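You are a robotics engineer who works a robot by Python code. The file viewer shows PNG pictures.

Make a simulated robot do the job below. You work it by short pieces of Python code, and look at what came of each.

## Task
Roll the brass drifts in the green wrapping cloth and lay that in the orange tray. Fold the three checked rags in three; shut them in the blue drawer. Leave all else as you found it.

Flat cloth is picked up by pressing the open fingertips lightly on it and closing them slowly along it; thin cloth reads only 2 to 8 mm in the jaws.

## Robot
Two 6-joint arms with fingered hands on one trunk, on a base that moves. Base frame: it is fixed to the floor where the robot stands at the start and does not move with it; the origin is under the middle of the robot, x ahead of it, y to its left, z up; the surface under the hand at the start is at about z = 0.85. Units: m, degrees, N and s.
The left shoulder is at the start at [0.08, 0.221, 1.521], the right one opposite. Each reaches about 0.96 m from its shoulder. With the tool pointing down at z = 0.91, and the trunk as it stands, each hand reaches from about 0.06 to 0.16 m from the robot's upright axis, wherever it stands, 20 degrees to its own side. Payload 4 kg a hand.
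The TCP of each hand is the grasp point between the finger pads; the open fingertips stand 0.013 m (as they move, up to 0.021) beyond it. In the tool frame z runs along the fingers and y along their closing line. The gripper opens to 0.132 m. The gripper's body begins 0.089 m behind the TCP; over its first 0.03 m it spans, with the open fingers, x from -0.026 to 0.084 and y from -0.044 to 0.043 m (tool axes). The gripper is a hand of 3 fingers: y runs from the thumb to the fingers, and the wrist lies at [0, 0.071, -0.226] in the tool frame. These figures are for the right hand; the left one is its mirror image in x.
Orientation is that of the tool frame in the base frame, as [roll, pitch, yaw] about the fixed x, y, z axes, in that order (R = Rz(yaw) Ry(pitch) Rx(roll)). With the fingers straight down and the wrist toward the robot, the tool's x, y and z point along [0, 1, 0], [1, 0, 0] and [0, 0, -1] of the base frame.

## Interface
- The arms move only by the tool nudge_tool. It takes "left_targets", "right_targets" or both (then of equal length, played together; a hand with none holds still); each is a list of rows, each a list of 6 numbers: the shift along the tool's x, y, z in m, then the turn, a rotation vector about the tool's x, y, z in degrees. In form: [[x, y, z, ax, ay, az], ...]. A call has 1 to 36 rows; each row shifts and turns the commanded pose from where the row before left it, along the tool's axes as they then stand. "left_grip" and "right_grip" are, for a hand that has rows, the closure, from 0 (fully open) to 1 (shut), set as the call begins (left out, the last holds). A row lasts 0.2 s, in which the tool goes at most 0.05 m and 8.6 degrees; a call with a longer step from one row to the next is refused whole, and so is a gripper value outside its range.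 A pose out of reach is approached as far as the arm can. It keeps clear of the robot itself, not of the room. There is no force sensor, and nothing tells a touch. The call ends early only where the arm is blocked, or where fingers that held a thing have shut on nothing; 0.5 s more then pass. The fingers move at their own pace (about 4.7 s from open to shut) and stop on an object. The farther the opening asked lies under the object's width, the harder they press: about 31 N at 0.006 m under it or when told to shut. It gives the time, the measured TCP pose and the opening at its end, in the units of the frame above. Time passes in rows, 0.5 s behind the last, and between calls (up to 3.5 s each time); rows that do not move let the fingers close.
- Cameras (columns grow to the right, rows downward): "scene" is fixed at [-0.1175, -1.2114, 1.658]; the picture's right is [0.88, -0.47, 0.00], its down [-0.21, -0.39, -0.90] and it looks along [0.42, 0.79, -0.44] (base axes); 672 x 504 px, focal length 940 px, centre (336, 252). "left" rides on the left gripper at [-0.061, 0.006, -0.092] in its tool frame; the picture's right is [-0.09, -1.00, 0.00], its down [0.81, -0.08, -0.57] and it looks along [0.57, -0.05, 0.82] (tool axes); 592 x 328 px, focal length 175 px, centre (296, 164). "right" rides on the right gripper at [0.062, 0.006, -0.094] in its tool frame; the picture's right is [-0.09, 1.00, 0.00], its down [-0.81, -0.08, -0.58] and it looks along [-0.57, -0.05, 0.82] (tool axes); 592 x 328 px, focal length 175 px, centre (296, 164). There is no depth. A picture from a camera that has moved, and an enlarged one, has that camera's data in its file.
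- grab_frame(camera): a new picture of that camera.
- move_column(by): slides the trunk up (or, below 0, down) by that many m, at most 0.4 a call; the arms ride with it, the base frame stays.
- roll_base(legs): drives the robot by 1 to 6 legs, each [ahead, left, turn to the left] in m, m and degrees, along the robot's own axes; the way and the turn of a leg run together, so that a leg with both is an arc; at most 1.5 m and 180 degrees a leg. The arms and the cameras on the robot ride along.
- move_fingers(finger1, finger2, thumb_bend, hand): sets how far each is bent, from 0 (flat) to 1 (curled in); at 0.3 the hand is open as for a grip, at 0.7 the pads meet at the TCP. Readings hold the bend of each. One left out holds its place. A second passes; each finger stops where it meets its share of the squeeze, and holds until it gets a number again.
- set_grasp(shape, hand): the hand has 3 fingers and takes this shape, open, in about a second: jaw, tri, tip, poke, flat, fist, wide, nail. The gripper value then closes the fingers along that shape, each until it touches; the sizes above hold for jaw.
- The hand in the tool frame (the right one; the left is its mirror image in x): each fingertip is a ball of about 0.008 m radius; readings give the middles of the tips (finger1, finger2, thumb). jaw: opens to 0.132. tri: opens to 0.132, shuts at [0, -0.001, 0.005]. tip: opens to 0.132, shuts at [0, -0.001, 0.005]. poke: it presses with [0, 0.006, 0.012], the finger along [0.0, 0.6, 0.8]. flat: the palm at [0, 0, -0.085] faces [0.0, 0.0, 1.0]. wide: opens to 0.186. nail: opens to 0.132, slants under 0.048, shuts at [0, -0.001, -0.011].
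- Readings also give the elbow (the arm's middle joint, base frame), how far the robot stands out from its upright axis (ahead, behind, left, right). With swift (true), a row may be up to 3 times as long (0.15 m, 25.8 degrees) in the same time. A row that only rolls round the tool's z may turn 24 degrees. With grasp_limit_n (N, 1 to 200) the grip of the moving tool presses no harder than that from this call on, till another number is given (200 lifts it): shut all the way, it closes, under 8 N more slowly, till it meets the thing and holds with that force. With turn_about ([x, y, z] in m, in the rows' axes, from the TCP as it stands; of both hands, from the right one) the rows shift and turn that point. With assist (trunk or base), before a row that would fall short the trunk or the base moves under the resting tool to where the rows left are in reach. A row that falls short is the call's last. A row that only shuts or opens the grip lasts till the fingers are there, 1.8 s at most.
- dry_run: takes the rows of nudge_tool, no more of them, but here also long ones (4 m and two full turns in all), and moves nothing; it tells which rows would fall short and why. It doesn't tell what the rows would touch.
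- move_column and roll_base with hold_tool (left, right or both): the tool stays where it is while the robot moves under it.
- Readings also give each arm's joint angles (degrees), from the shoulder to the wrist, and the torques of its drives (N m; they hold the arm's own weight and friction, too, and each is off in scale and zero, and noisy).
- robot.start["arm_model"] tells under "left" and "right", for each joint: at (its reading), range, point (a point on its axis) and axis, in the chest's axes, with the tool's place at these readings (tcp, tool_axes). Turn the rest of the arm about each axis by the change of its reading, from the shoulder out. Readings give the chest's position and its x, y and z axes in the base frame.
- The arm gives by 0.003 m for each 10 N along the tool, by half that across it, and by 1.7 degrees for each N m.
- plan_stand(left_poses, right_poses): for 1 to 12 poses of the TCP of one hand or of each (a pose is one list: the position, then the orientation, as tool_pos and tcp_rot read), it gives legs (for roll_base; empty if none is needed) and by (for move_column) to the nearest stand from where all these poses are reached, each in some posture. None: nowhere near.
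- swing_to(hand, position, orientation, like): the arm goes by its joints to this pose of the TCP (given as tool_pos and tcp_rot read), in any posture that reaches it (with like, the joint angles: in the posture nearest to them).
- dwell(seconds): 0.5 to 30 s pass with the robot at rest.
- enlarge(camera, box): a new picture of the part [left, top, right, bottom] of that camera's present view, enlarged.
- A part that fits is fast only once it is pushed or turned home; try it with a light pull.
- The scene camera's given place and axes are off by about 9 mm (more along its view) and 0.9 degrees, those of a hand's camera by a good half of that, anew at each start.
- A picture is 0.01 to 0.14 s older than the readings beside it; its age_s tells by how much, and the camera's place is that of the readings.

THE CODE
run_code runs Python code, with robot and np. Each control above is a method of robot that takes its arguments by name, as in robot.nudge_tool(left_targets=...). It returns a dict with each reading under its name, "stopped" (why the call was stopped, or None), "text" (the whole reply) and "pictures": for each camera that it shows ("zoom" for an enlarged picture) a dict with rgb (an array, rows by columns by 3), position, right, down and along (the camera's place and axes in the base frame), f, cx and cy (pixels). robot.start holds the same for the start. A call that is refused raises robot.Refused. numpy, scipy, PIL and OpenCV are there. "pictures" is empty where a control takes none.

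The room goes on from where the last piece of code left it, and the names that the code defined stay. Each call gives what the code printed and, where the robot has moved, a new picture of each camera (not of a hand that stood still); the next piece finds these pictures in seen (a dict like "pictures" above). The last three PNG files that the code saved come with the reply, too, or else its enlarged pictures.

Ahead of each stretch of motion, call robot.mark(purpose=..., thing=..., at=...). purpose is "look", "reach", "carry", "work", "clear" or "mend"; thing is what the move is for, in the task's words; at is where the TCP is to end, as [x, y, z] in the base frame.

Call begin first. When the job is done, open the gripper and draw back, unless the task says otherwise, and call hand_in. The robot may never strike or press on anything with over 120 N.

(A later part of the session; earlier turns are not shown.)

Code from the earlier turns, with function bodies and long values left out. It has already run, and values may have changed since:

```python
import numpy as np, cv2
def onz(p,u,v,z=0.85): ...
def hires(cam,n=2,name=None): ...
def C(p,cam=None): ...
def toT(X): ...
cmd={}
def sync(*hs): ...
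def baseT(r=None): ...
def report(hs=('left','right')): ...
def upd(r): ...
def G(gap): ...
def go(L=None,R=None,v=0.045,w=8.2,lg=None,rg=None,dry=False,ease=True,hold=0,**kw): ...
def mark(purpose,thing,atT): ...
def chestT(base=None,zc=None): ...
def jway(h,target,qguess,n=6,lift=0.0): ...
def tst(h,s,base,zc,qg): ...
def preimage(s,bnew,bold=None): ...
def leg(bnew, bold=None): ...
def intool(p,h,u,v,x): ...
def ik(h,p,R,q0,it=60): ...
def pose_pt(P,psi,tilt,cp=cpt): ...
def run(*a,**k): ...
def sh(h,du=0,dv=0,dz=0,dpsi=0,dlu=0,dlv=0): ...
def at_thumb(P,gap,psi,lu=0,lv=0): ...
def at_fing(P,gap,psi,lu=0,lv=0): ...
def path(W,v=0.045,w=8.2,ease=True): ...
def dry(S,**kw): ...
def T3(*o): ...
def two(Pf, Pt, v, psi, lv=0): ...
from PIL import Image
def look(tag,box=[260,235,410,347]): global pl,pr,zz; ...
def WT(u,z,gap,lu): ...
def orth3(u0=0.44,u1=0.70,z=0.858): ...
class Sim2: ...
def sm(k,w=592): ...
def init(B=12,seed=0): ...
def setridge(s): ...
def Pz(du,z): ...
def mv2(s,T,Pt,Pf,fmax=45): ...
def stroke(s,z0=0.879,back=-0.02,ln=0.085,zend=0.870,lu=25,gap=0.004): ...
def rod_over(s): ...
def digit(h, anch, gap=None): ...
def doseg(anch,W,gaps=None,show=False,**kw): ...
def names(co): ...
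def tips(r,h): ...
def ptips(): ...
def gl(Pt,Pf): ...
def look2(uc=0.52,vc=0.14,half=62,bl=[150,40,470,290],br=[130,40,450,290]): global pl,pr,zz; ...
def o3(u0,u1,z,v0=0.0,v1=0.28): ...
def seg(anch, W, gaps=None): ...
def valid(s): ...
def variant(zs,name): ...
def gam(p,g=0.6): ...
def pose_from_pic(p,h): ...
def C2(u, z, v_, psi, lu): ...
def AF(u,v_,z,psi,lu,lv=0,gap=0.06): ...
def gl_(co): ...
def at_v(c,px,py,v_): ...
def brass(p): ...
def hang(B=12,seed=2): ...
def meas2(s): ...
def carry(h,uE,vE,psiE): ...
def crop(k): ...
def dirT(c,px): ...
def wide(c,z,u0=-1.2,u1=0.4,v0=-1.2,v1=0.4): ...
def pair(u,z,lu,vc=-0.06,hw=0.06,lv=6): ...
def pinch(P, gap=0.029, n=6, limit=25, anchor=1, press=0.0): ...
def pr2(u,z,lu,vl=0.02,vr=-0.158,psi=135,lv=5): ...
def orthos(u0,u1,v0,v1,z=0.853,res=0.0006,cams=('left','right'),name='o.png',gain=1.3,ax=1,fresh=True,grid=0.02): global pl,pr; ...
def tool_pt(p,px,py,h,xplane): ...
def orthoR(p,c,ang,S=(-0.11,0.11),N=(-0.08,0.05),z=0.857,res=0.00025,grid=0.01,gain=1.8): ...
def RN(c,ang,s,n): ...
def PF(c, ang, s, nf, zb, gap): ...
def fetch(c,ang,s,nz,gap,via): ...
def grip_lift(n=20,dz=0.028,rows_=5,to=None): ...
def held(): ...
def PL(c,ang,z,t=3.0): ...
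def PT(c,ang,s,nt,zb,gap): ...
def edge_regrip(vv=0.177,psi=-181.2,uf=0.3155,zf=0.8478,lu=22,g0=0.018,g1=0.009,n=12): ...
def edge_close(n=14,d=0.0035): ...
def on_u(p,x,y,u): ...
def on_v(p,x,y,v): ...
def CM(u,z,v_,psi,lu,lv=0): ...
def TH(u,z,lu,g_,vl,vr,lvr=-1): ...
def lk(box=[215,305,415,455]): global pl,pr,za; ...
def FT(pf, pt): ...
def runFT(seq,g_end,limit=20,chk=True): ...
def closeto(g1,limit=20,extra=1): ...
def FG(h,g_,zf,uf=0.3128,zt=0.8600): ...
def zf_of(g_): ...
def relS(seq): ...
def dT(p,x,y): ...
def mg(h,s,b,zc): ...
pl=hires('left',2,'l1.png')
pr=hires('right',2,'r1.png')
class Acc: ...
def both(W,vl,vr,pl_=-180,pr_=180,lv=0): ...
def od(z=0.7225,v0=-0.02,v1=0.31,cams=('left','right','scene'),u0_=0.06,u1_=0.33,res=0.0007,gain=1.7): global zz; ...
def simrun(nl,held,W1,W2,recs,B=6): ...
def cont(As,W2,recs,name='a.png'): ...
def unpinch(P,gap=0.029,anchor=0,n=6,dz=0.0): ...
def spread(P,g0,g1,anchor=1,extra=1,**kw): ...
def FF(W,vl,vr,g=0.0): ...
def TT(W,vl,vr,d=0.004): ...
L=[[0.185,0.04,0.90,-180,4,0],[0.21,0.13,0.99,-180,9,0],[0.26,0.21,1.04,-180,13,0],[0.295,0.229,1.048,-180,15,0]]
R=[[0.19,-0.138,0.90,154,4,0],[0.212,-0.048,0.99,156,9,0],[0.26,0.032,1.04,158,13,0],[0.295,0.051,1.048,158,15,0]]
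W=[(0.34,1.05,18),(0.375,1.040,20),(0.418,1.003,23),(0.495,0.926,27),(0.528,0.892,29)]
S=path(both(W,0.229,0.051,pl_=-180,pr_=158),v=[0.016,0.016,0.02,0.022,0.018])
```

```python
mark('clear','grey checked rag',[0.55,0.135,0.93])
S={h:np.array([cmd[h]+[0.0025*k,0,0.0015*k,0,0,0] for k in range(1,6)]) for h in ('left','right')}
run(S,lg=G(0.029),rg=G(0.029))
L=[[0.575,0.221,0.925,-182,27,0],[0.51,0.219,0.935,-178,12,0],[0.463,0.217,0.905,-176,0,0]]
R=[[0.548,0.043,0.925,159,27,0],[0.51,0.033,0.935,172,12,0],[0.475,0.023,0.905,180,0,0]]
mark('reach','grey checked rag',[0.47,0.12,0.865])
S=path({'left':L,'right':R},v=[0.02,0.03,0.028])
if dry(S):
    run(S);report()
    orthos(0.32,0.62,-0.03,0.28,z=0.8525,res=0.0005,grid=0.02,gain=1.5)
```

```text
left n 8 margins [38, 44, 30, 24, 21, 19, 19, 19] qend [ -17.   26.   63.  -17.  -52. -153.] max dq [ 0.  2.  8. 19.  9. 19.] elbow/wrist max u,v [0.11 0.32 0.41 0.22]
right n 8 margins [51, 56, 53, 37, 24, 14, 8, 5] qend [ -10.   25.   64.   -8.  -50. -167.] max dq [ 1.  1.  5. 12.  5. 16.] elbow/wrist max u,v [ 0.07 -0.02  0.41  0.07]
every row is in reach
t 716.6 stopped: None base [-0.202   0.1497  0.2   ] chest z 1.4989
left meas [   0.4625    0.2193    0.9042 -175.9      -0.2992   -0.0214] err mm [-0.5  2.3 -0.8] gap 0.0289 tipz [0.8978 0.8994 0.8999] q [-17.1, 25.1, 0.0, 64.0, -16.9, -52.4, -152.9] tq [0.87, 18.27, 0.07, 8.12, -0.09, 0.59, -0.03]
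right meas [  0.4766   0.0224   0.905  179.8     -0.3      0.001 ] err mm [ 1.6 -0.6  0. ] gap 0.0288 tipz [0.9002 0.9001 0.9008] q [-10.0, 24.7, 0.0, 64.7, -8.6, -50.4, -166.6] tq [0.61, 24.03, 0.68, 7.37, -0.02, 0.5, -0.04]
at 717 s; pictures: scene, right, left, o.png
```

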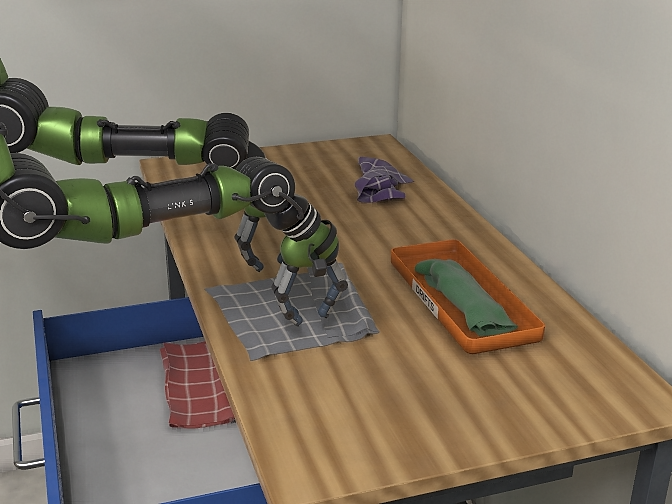

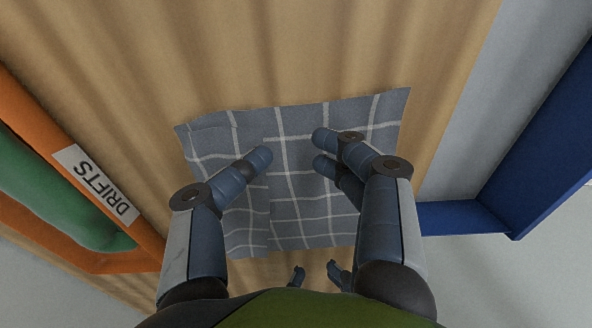

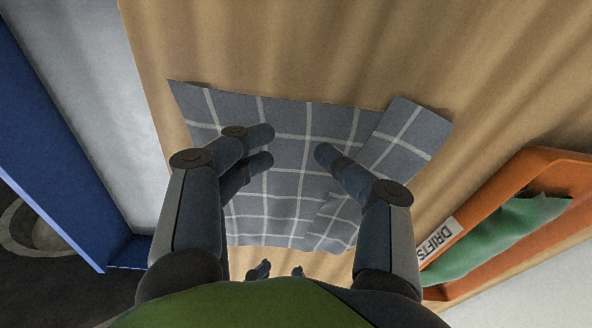

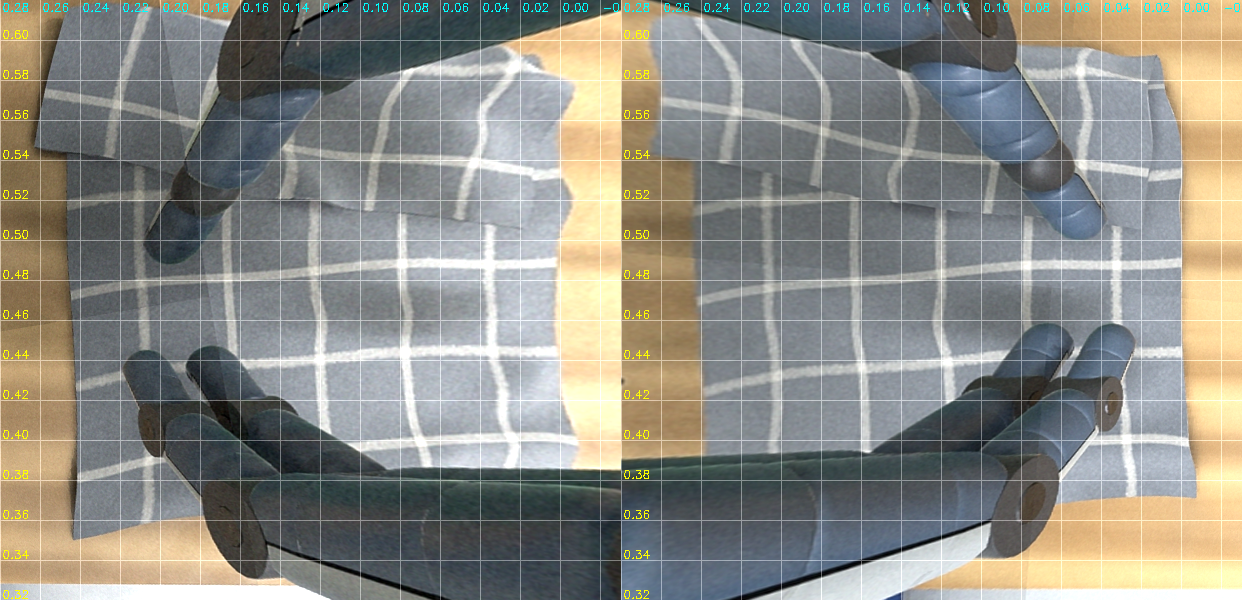

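```python
L=[[0.467,0.2175,0.879,-176,0,0],[0.4678,0.2175,0.8635,-176,0,0]]
R=[[0.477,0.0245,0.879,180,0,0],[0.4775,0.0245,0.8628,180,0,0]]
go(L=L,R=R,v=[0.013,0.007],lg=G(0.026),rg=G(0.025));report()
pinch(['left','right'],n=7,anchor=0.5);ptips()
lk([180,240,400,405])
```

```text
t 718.3 stopped: None base [-0.202   0.1497  0.2   ] chest z 1.4991
left meas [   0.4672    0.2194    0.8645 -175.9      -0.2992   -0.0214] err mm [-0.6  1.9  1. ] gap 0.0275 tipz [0.8593 0.8598 0.8602] q [-16.9, 28.0, 0.0, 52.4, -19.2, -44.2, -149.6] tq [0.55, 17.14, 0.1, 6.07, 0.06, 0.62, -0.03]
right meas [  0.4786   0.0244   0.8648 179.8     -0.3      0.001 ] err mm [ 1.1 -0.1  2. ] gap 0.0253 tipz [0.8599 0.8603 0.8604] q [-10.2, 27.1, 0.0, 54.0, -10.0, -42.2, -164.6] tq [1.68, 20.57, -0.38, 4.89, -0.13, 0.47, -0.04]
left fingers [0.4607 0.2187 0.8593] thumb [0.4753 0.2199 0.8607]
right fingers [0.4729 0.0244 0.8594] thumb [0.4871 0.0238 0.86  ]
at 721 s; pictures: scene, right, left, l.png, b.png
```

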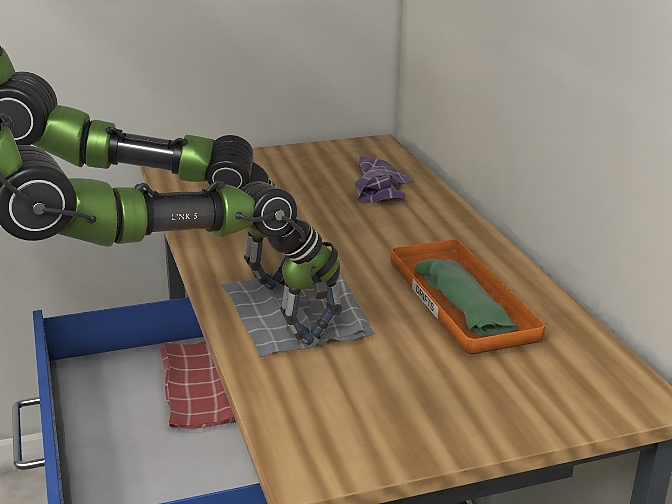

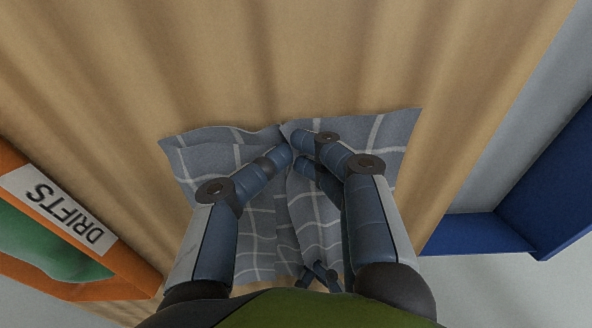

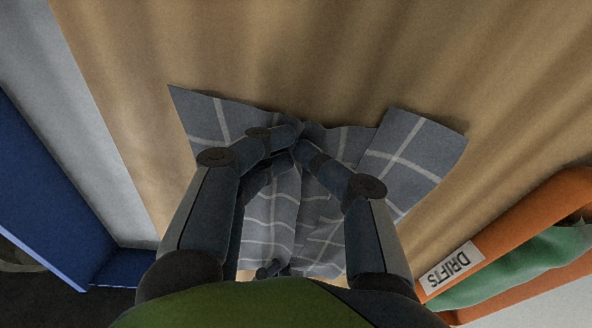

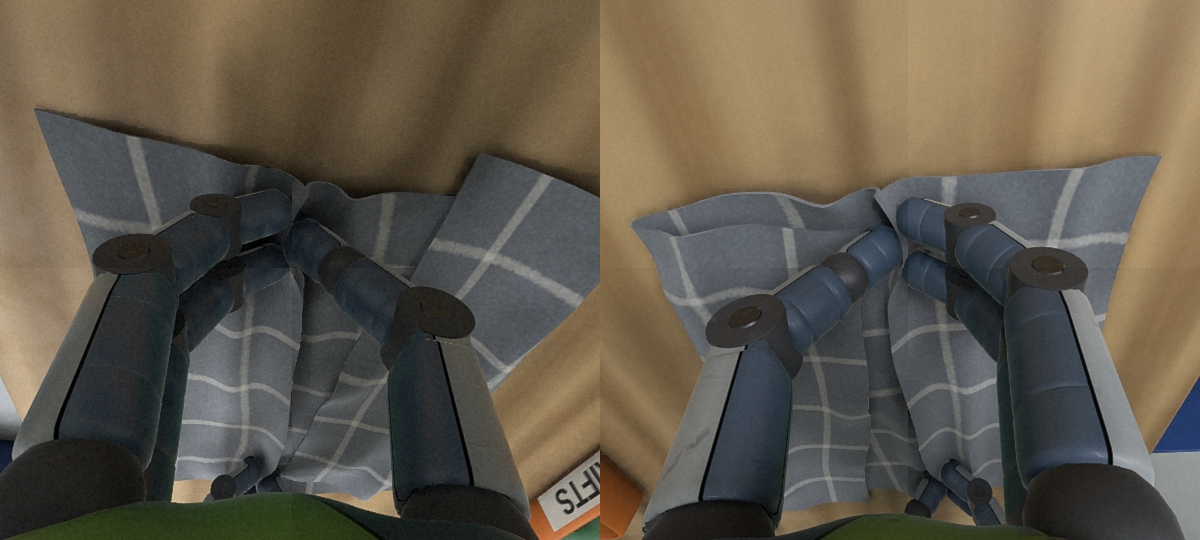

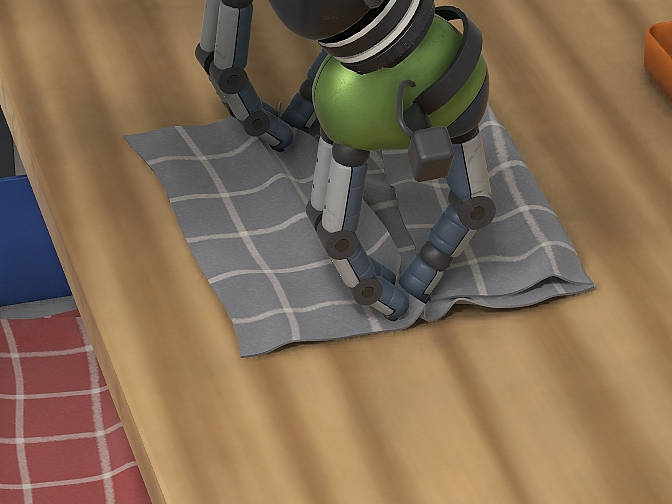

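```python
mark('carry','grey checked rag',[0.25,0.135,1.085])
L=[[0.4678,0.2172,0.873,-176,0,0],[0.468,0.221,0.93,-177,3,0],[0.455,0.228,1.02,-179,12,0],[0.39,0.229,1.085,-180,15,0],[0.25,0.229,1.085,-180,10,0]]
R=[[0.4775,0.026,0.873,180,0,0],[0.474,0.030,0.93,179,3,0],[0.455,0.037,1.02,178,12,0],[0.39,0.038,1.085,178,15,0],[0.25,0.038,1.085,178,10,0]]
S=path({'left':L,'right':R},v=[0.006,0.018,0.028,0.025,0.022])
if dry(S):
    run(S);report();lk([20,100,380,370])
    zb=robot.enlarge(camera='scene',box=[85,215,245,355])['pictures']['zoom'];Image.fromarray(gam(zb,0.75)).save('c.png')
```

```text
left n 20 margins [22, 22, 21, 19, 18, 16, 15, 13, 12, 11, 10, 10, 10, 11, 11, 12, 13, 13, 14, 15] qend [ -29.   -5.  132.  -22.  -82. -157.] max dq [1. 3. 7. 1. 3. 2.] elbow/wrist max u,v [0.08 0.37 0.4  0.23]
right n 20 margins [7, 7, 7, 7, 7, 8, 8, 9, 9, 9, 8, 8, 8, 9, 9, 10, 11, 11, 12, 12] qend [ -23.   -7.  134.  -19.  -80. -160.] max dq [1. 3. 7. 1. 3. 1.] elbow/wrist max u,v [ 0.08 -0.03  0.41  0.04]
every row is in reach
t 726.0 stopped: None base [-0.202   0.1497  0.2   ] chest z 1.4989
left meas [   0.2505    0.2308    1.0851 -179.9       9.9       0.0173] err mm [0.5 1.8 0.1] gap 0.0 tipz [1.0775 1.078  1.0807] q [-28.3, -5.7, 0.0, 132.4, -21.6, -81.0, -157.3] tq [1.32, 6.81, 0.17, 7.18, -0.33, 0.62, -0.16]
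right meas [  0.2525   0.0382   1.0851 177.9664   9.6081   0.061 ] err mm [2.5 0.2 0.1] gap 0.0 tipz [1.0795 1.0779 1.0825] q [-22.7, -7.4, 0.0, 134.1, -18.7, -80.2, -159.7] tq [1.41, 9.06, -0.03, 6.24, -0.38, 0.42, -0.03]
at 727 s; pictures: scene, right, left, l.png, b.png, c.png
```

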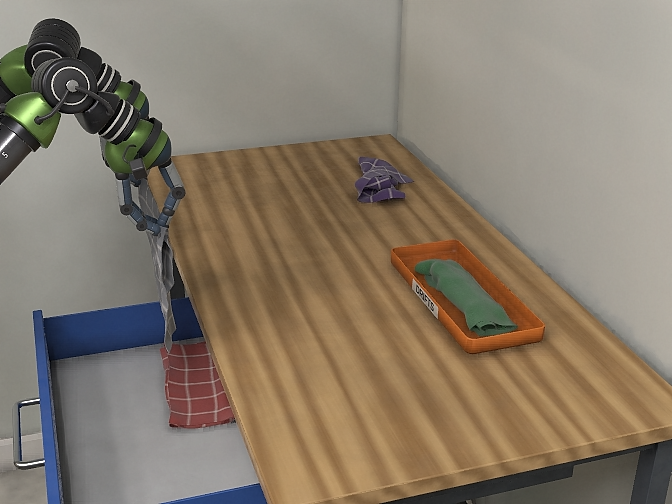

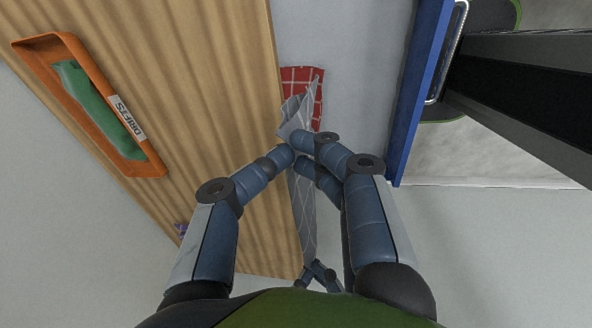

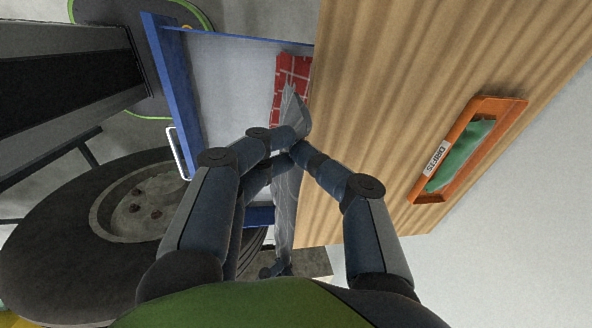

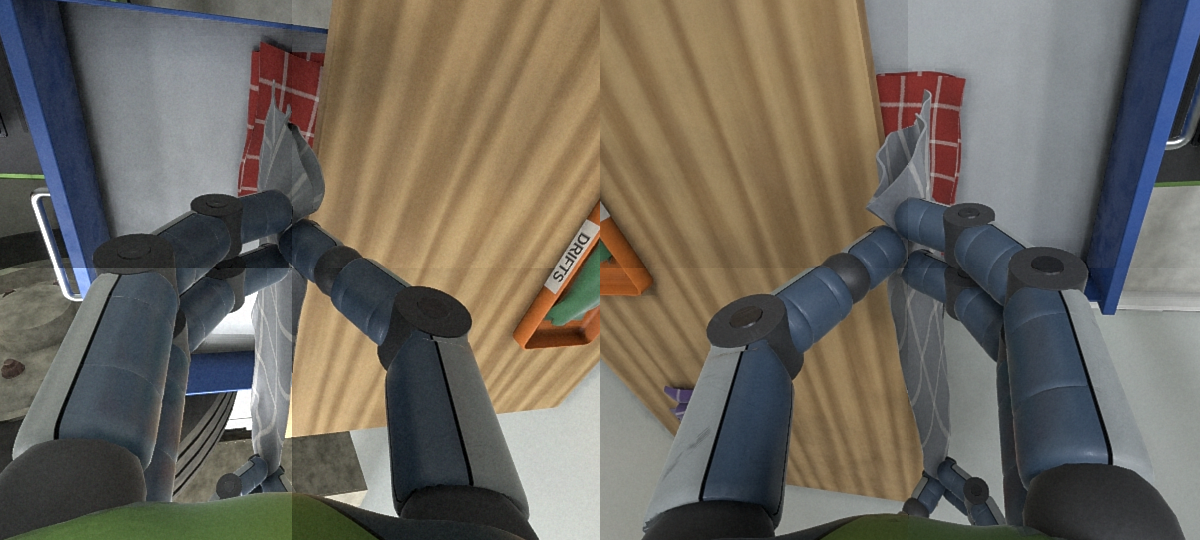

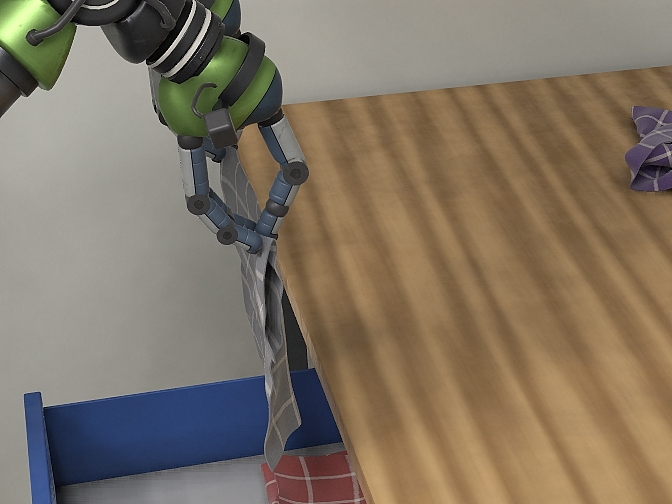

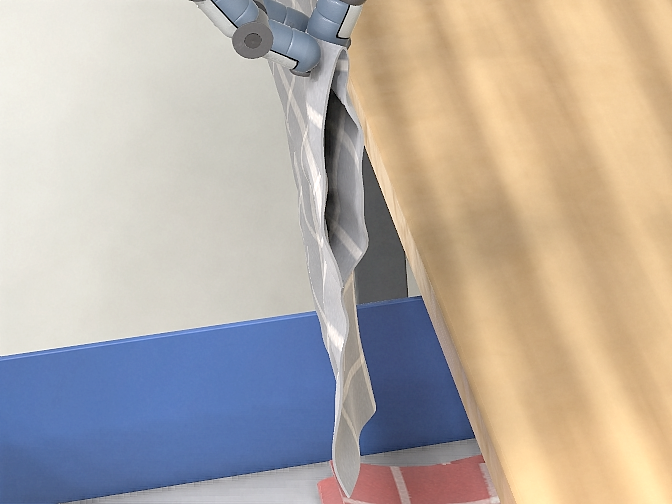

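```python
zC=C(zb,'scene');lC=C(pl);rC=C(pr)
print('right bottom',T3((zC,349,497),(rC,611,152)))
print('short',on_v(zC,341,292,0.015),'apex',on_v(zC,345,46,0.018))
print([toT(onz(lC,575,142,z)).round(4) for z in (0.98,0.865)])
zl=robot.enlarge(camera='left',box=[245,60,335,145])['pictures']['zoom'];zr=robot.enlarge(camera='right',box=[255,65,345,150])['pictures']['zoom']
Image.fromarray(np.hstack([gam(zl,0.6),gam(zr,0.6)])).save('l.png')
```

```text
right bottom (array([0.258 , 0.0171, 0.8745]), [0.009, 0.009])
short [0.2523 0.015  0.9743] apex [0.2619 0.018  1.0838]
[array([0.2579, 0.2723, 0.98  ]), array([0.2744, 0.2579, 0.865 ])]
at 729 s; pictures: l.png
```

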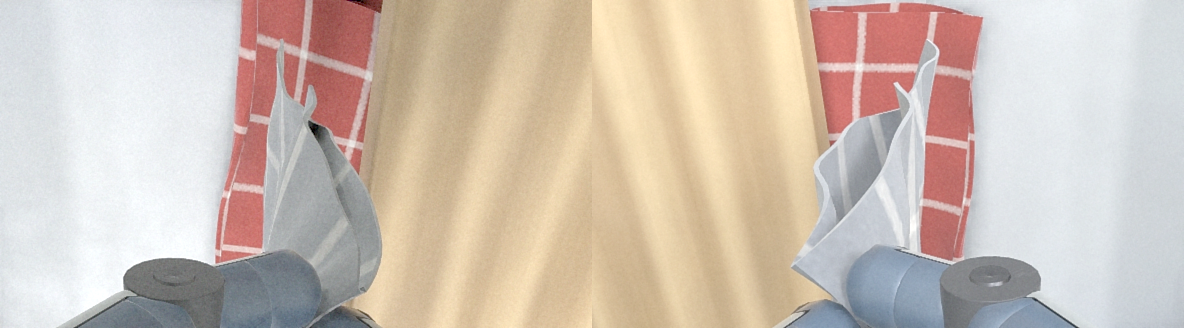

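```python
sync()
vl,vr=0.231,0.0385
mark('work','grey checked rag (fold in three in the blue drawer)',[0.215,0.135,0.753])
W=[(0.246,0.985,8),(0.244,0.9455,7),(0.230,0.9355,6),(0.197,0.9275,5),(0.160,0.9025,1),(0.099,0.834,-6),(0.101,0.826,-6),(0.114,0.812,-6),(0.130,0.804,-6),(0.160,0.797,-6),(0.185,0.783,-6)]
S=path(both(W,vl,vr,pr_=178),v=[0.03,0.02,0.012,0.014,0.016,0.018,0.010,0.012,0.013,0.014,0.014])
if dry(S):
    run(S);report();lk([50,330,230,465]);od(z=0.724,res=0.0006,u0_=0.08,u1_=0.29,v0=-0.01,v1=0.30,cams=('left','right'),gain=1.6)
```

```text
left n 27 margins [15, 17, 19, 21, 22, 23, 24, 25, 26, 28, 29, 30, 31, 32, 33, 35, 36, 38, 39, 38, 37, 36, 34, 32, 31, 30, 30] qend [ -29.  -11.   89.  -20.  -50. -142.] max dq [2. 2. 4. 1. 4. 2.] elbow/wrist max u,v [-0.12  0.44  0.15  0.23]
right n 27 margins [13, 15, 16, 18, 19, 20, 21, 22, 23, 25, 26, 27, 28, 29, 30, 32, 33, 34, 35, 34, 33, 32, 30, 28, 27, 26, 26] qend [ -23.  -12.   90.  -19.  -48. -146.] max dq [1. 2. 4. 1. 5. 2.] elbow/wrist max u,v [-0.13 -0.08  0.15  0.04]
every row is in reach
t 734.6 stopped: None base [-0.202   0.1497  0.2   ] chest z 1.4989
left meas [   0.1833    0.2312    0.783  -179.8948   -6.0002    0.0892] err mm [-1.7  0.2  0. ] gap 0.0 tipz [0.7773 0.7774 0.7772] q [-28.7, -10.9, 0.0, 88.9, -20.9, -49.3, -141.6] tq [0.56, 4.34, 0.11, 7.86, -0.38, 0.33, -0.11]
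right meas [  0.1853   0.039    0.7829 177.8949  -5.7998   0.1129] err mm [ 0.3  0.5 -0.1] gap 0.0 tipz [0.7792 0.7774 0.7787] q [-23.3, -12.7, 0.0, 90.4, -19.2, -47.8, -145.4] tq [0.45, 5.64, -0.61, 7.18, -0.65, 0.18, -0.05]
at 735 s; pictures: scene, right, left, l.png, b.png, o.png
```

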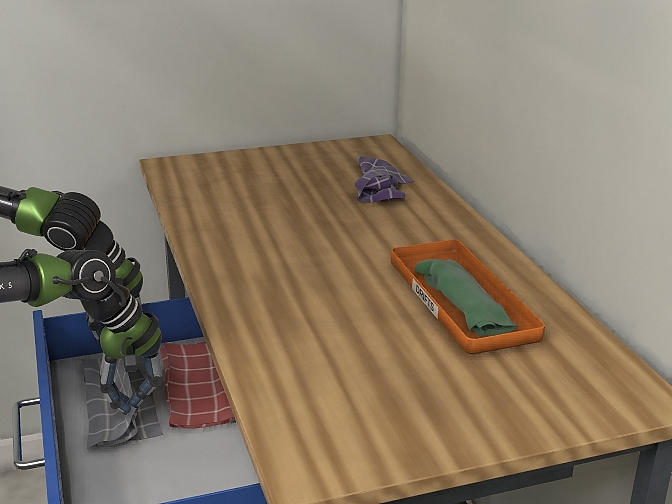

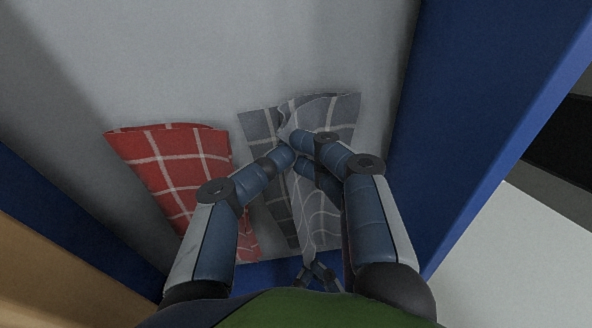

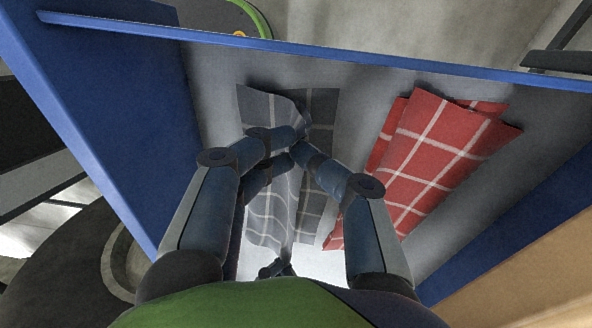

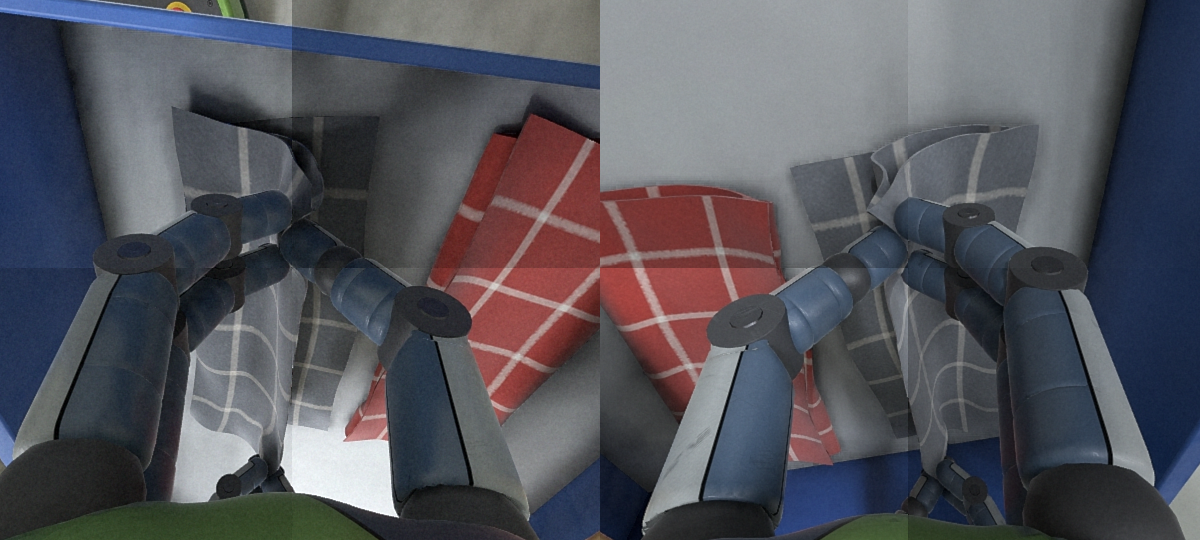

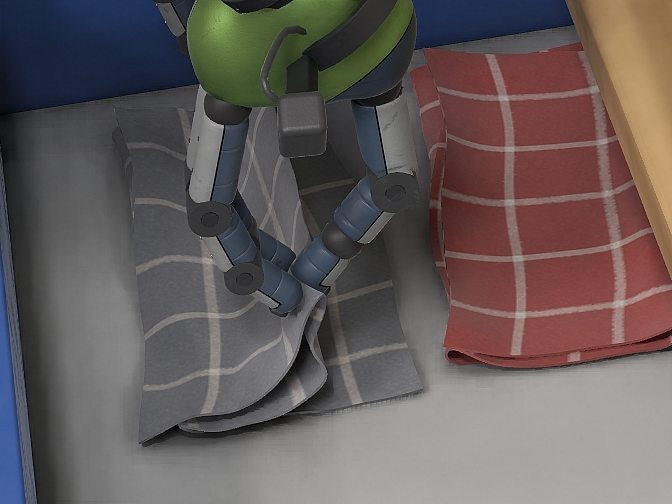

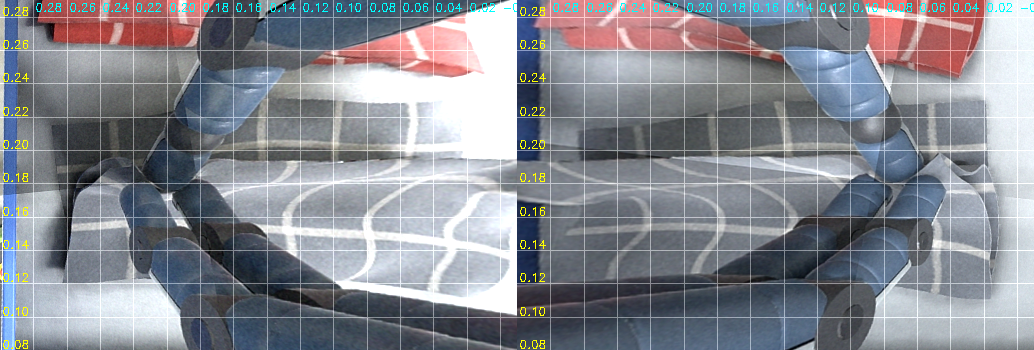

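```python
W=[(0.203,0.770,-7),(0.216,0.753,-9)]
run(path(both(W,vl,vr,pr_=178),v=0.011))
mark('clear','grey checked rag',[0.232,0.135,0.785])
unpinch(['left','right'],gap=0.022,anchor=1,n=5,dz=0.002)
W=[(0.233,0.764,-5),(0.233,0.785,1)]
run(path(both(W,vl,vr,pr_=178),v=[0.006,0.014]));report();lk([50,330,230,465]);od(z=0.724,res=0.0006,u0_=0.08,u1_=0.29,v0=-0.01,v1=0.30,cams=('left','right'),gain=1.6)
```

```text
t 739.6 stopped: None base [-0.202   0.1497  0.2   ] chest z 1.4989
left meas [   0.2308    0.2302    0.7847 -179.9       0.6       0.001 ] err mm [-2.2 -0.8 -0.3] gap 0.0235 tipz [0.7793 0.7802 0.7814] q [-27.0, -7.9, 0.0, 85.2, -25.8, -42.9, -139.4] tq [1.24, 6.94, 0.11, 7.94, -0.07, 0.44, -0.07]
right meas [  0.2328   0.039    0.785  177.8979   1.2065   0.1559] err mm [-0.2  0.5  0. ] gap 0.0235 tipz [0.7803 0.7789 0.7811] q [-21.8, -9.8, 0.0, 86.9, -23.8, -40.8, -143.0] tq [-0.19, 7.18, -0.22, 7.77, -0.32, 0.3, 0.08]
at 740 s; pictures: scene, right, left, l.png, b.png, o.png
```

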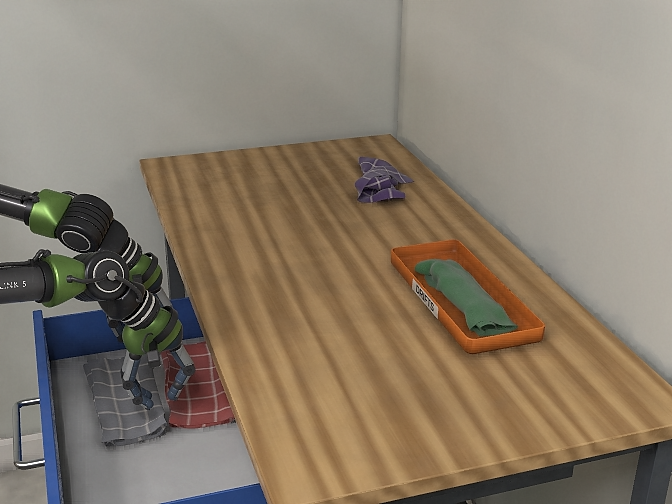

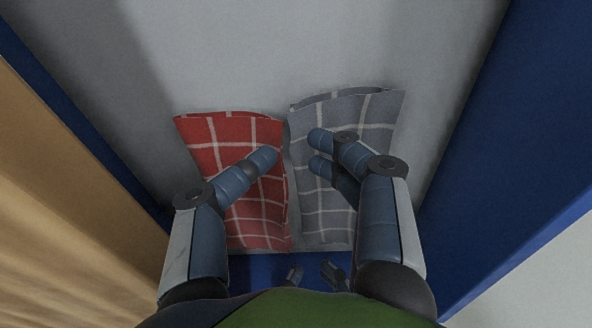

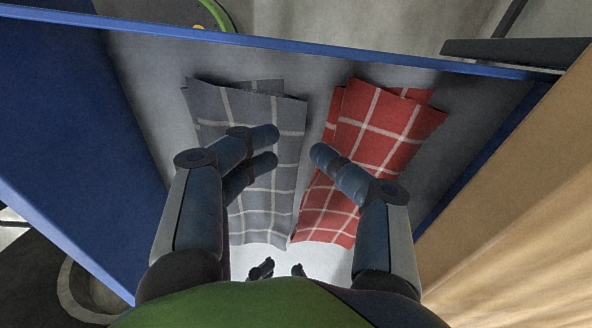

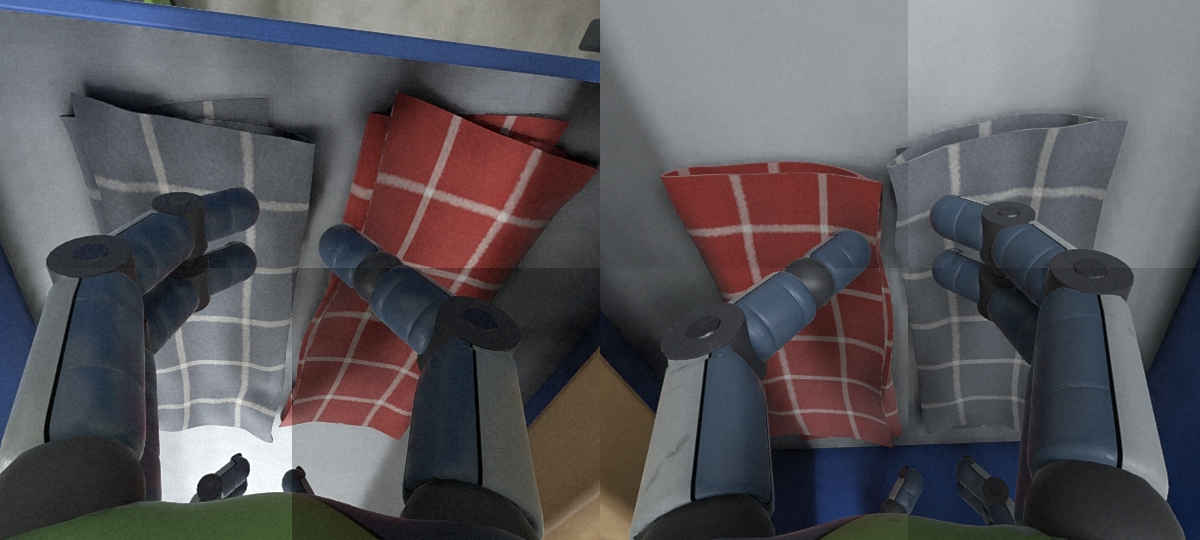

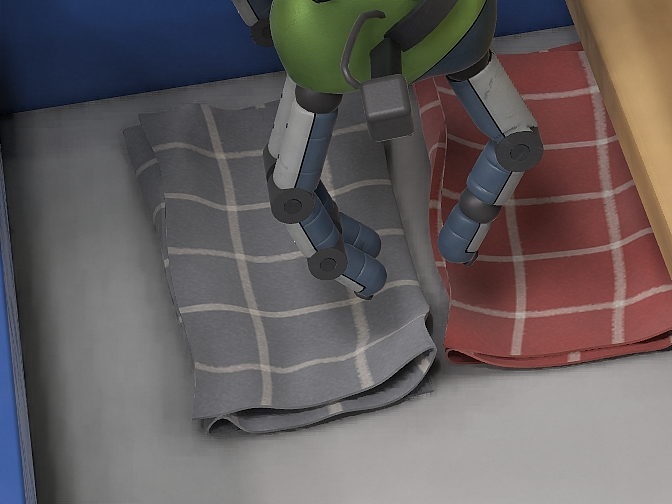

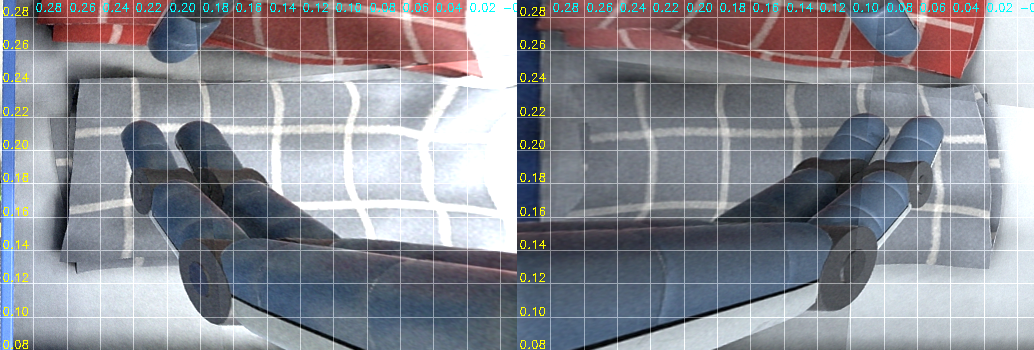

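```python
mark('carry','grey checked rag (to the right half of the drawer)',[0.182,-0.176,0.735])
L=[[0.235,0.235,0.84,-176,3,0],[0.245,0.24,0.90,-170,5,0],[0.255,0.245,0.925,-168,5,0]]
R=[[0.20,0.055,0.779,156,0,0],[0.184,0.062,0.757,145,0,0],[0.184,0.062,0.7348,145,0,0]]
S=path({'left':L,'right':R},v=[0.03,0.03,0.012])
if dry(S):
    run(S);report(['right'])
    go(R=[[0.180,-0.06,0.7348,145,0,0],[0.180,-0.176,0.7348,145,0,0]],v=0.022);report(['right'])
    mark('clear','grey checked rag',[0.195,-0.16,0.83])
    go(R=[[0.180,-0.176,0.75,145,0,0],[0.195,-0.16,0.83,150,3,0]],v=[0.008,0.025])
    lk([50,340,268,504]);od(z=0.724,res=0.0006,u0_=0.06,u1_=0.29,v0=-0.26,v1=0.06,cams=('right',),gain=1.6)
```

```text
left n 9 margins [32, 32, 33, 34, 35, 36, 35, 35, 34] qend [ -26.   -9.  110.  -28.  -65. -138.] max dq [0. 1. 5. 1. 4. 1.] elbow/wrist max u,v [-0.13  0.39  0.17  0.23]
right n 9 margins [35, 47, 56, 55, 52, 51, 52, 53, 54] qend [-35.  -6.  75. -43. -61. -91.] max dq [ 3.  1.  3.  6.  6. 12.] elbow/wrist max u,v [-0.12 -0.07  0.16  0.1 ]
every row is in reach
t 741.9 stopped: None base [-0.202   0.1497  0.2   ] chest z 1.4991
right meas [  0.184    0.0631   0.7362 144.9      0.0575   0.0818] err mm [-0.   1.1  1.4] gap 0.0238 tipz [0.7302 0.7304 0.7319] q [-35.1, -6.3, 0.0, 74.9, -43.6, -61.1, -90.3] tq [0.27, 7.99, -0.74, 4.52, -0.05, 0.27, 0.15]
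t 744.7 stopped: None base [-0.202   0.1497  0.2   ] chest z 1.4989
right meas [  0.1802  -0.1747   0.7368 144.8997   0.3118   0.2698] err mm [0.2 1.3 2. ] gap 0.0214 tipz [0.7307 0.731  0.7332] q [15.1, -13.8, 0.0, 81.9, -24.1, -31.9, -143.3] tq [1.73, 3.29, 0.14, 4.54, -0.37, 0.1, 0.1]
at 747 s; pictures: scene, right, left, l.png, b.png, o.png
```

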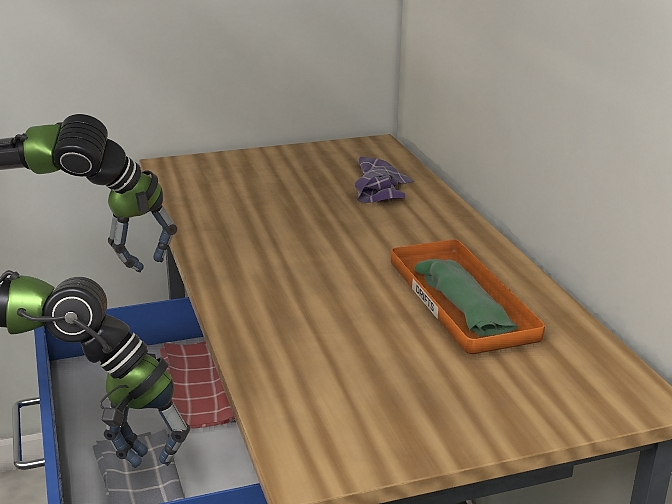

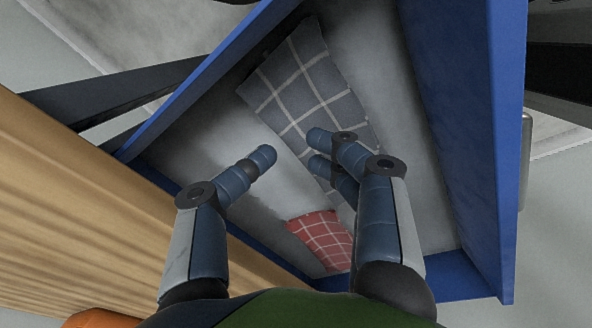

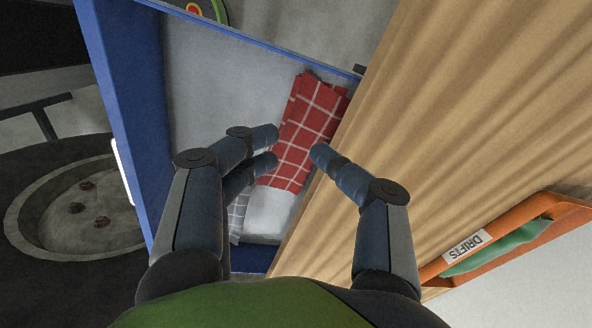

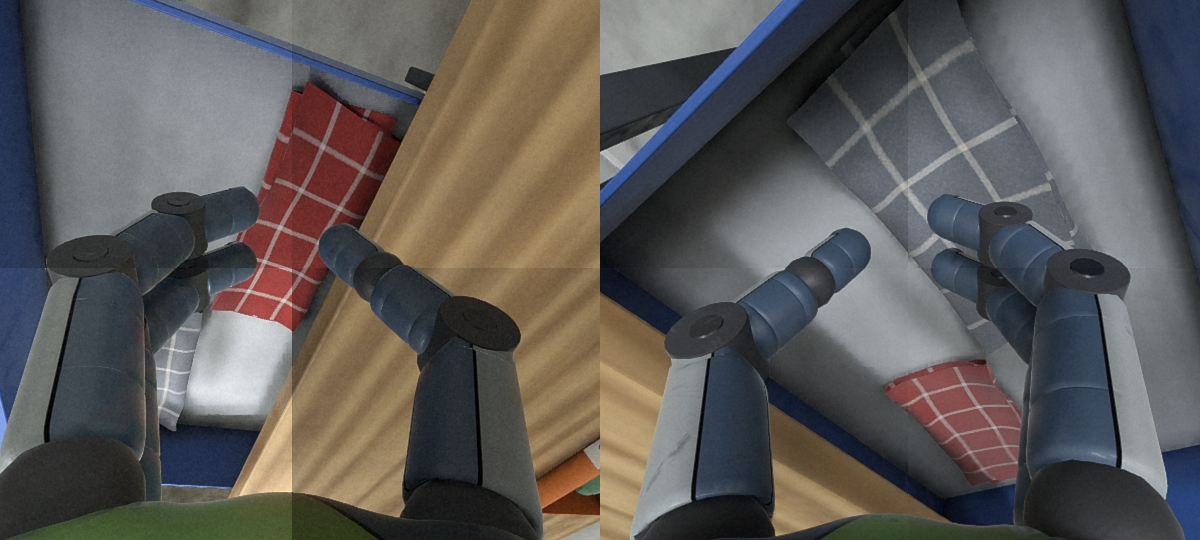

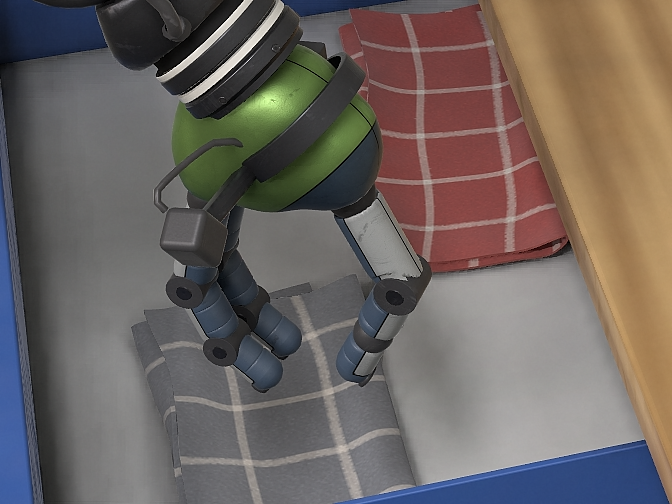

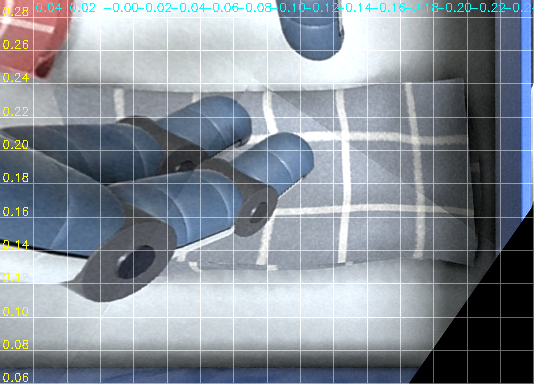

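```python
zz=robot.enlarge(camera='scene',box=[335,143,431,215])['pictures']['zoom']
Image.fromarray(gam(zz,0.7)).resize((1344,1008),Image.LANCZOS).save('b.png')
for b in [(0.2,0.55,0),(0.22,0.55,0)]:
    for s in ([0.80,0.70,0.97,-160,0,0],[0.83,0.74,0.863,-150,0,0]): print(b,s,mg('left',s,b,1.4989))
    for s in ([0.80,0.50,0.97,180,0,0],[0.85,0.50,0.863,160,0,0]): print(b,s,mg('right',s,b,1.4989))
```

```text
(0.2, 0.55, 0) [0.8, 0.7, 0.97, -160, 0, 0] (24, [-12, 13, 92, -21, -71, -148])
(0.2, 0.55, 0) [0.83, 0.74, 0.863, -150, 0, 0] (40, [-8, 18, 67, -28, -56, -132])
(0.2, 0.55, 0) [0.8, 0.5, 0.97, 180, 0, 0] (14, [-21, 16, 88, -14, -67, -158])
(0.2, 0.55, 0) [0.85, 0.5, 0.863, 160, 0, 0] (47, [-21, 28, 52, -32, -53, -125])
(0.22, 0.55, 0) [0.8, 0.7, 0.97, -160, 0, 0] (24, [-12, 10, 96, -21, -73, -148])
(0.22, 0.55, 0) [0.83, 0.74, 0.863, -150, 0, 0] (39, [-8, 15, 72, -28, -57, -133])
(0.22, 0.55, 0) [0.8, 0.5, 0.97, 180, 0, 0] (15, [-22, 13, 92, -15, -68, -157])
(0.22, 0.55, 0) [0.85, 0.5, 0.863, 160, 0, 0] (46, [-22, 24, 58, -31, -55, -126])
at 747 s; pictures: b.png
```

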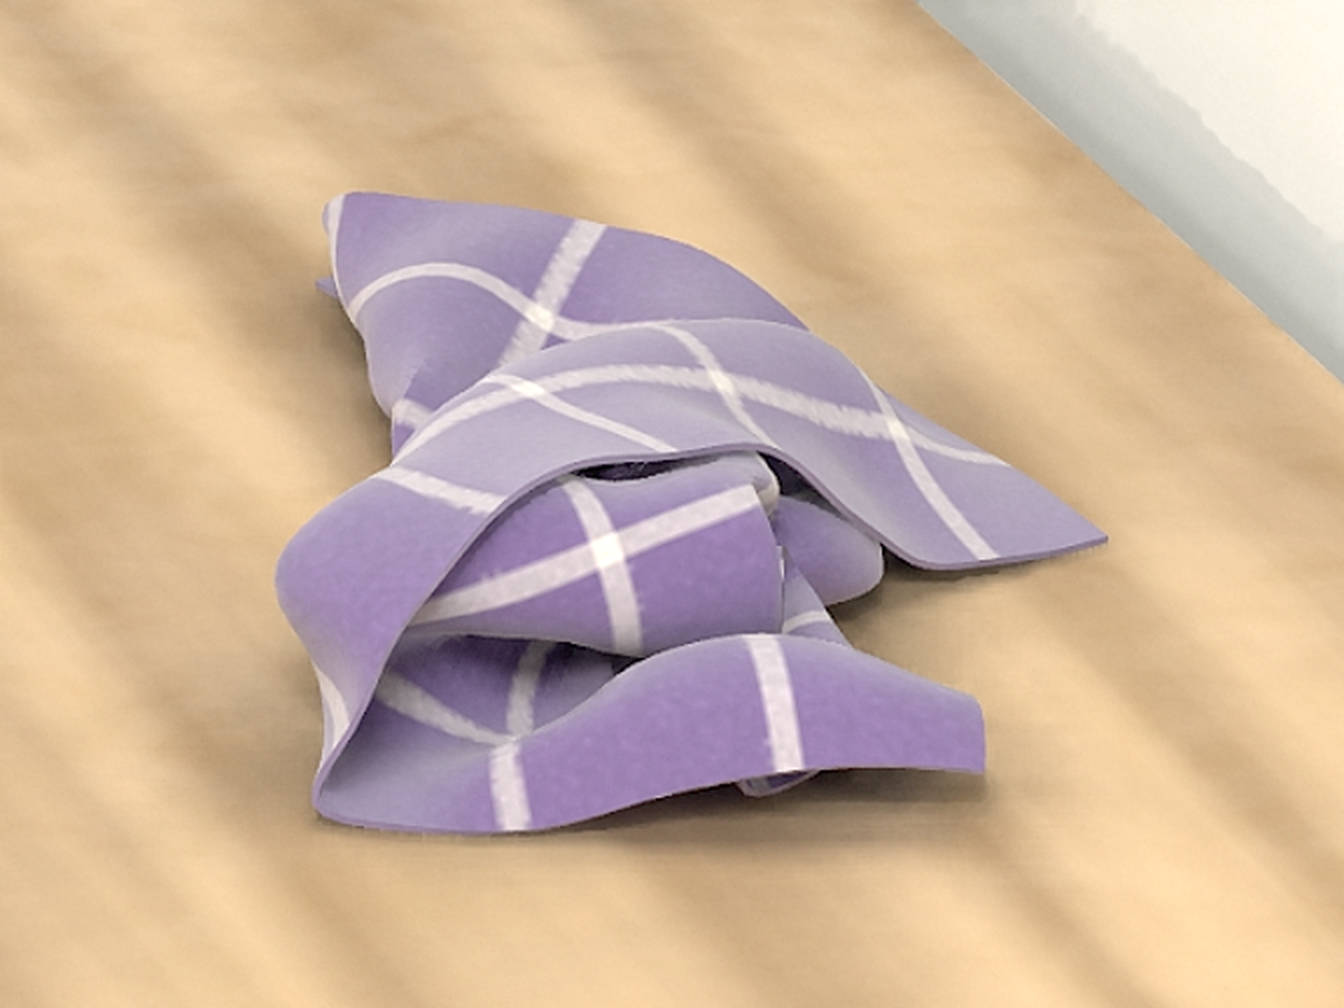

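```python
mark('reach','purple checked rag',[0.81,0.61,0.98])
L=[[0.29,0.26,0.95,-166,4,0],[0.34,0.285,0.97,-163,2,0],[0.39,0.31,0.98,-160,0,0]]
R=[[0.215,-0.12,0.90,155,5,0],[0.30,-0.01,0.965,163,3,0],[0.41,0.11,0.98,170,0,0]]
S=path({'left':L,'right':R})
if dry(S):
    run(S,rg=G(0.029),lg=G(0.029))
    b0=baseT();b1=np.array([0.02,0.52,0]);b2=np.array([0.21,0.55,0])
    r=upd(robot.roll_base(legs=[leg(b1,b0),leg(b2,b1)]));print(r['stopped']);sync();report()
    pl=hires('left',2,'l1.png');pr=hires('right',2,'r1.png')
```

```text
left n 10 margins [33, 30, 28, 27, 25, 25, 24, 23, 23, 23] qend [ -11.   12.   96.  -20.  -73. -149.] max dq [2. 3. 2. 2. 2. 3.] elbow/wrist max u,v [-0.01  0.38  0.33  0.29]
right n 10 margins [17, 17, 19, 21, 22, 23, 24, 24, 25, 26] qend [ -22.   19.   85.  -21.  -71. -146.] max dq [6. 7. 8. 2. 6. 2.] elbow/wrist max u,v [ 0.03 -0.01  0.34  0.12]
every row is in reach
None
t 753.9 stopped: None base [ 0.2143  0.5444 -0.1   ] chest z 1.4989
left meas [   0.8068    0.6996    0.9798 -160.6      -0.        0.    ] err mm [0. 0. 0.] gap 0.0292 tipz [0.9746 0.9747 0.9756] q [-11.1, 11.4, 0.0, 96.3, -20.2, -72.9, -149.3] tq [0.89, 14.33, 0.4, 7.81, -0.16, 0.67, 0.0]
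right meas [  0.8268   0.5      0.981  169.2002   0.1777  -0.1357] err mm [0. 0. 0.] gap 0.0269 tipz [0.9754 0.9763 0.9754] q [-22.9, 18.7, 0.0, 86.2, -22.2, -71.0, -145.8] tq [0.31, 21.44, -0.54, 7.36, -0.23, 0.46, 0.02]
at 754 s; pictures: scene, right, left, l1.png, r1.png
```

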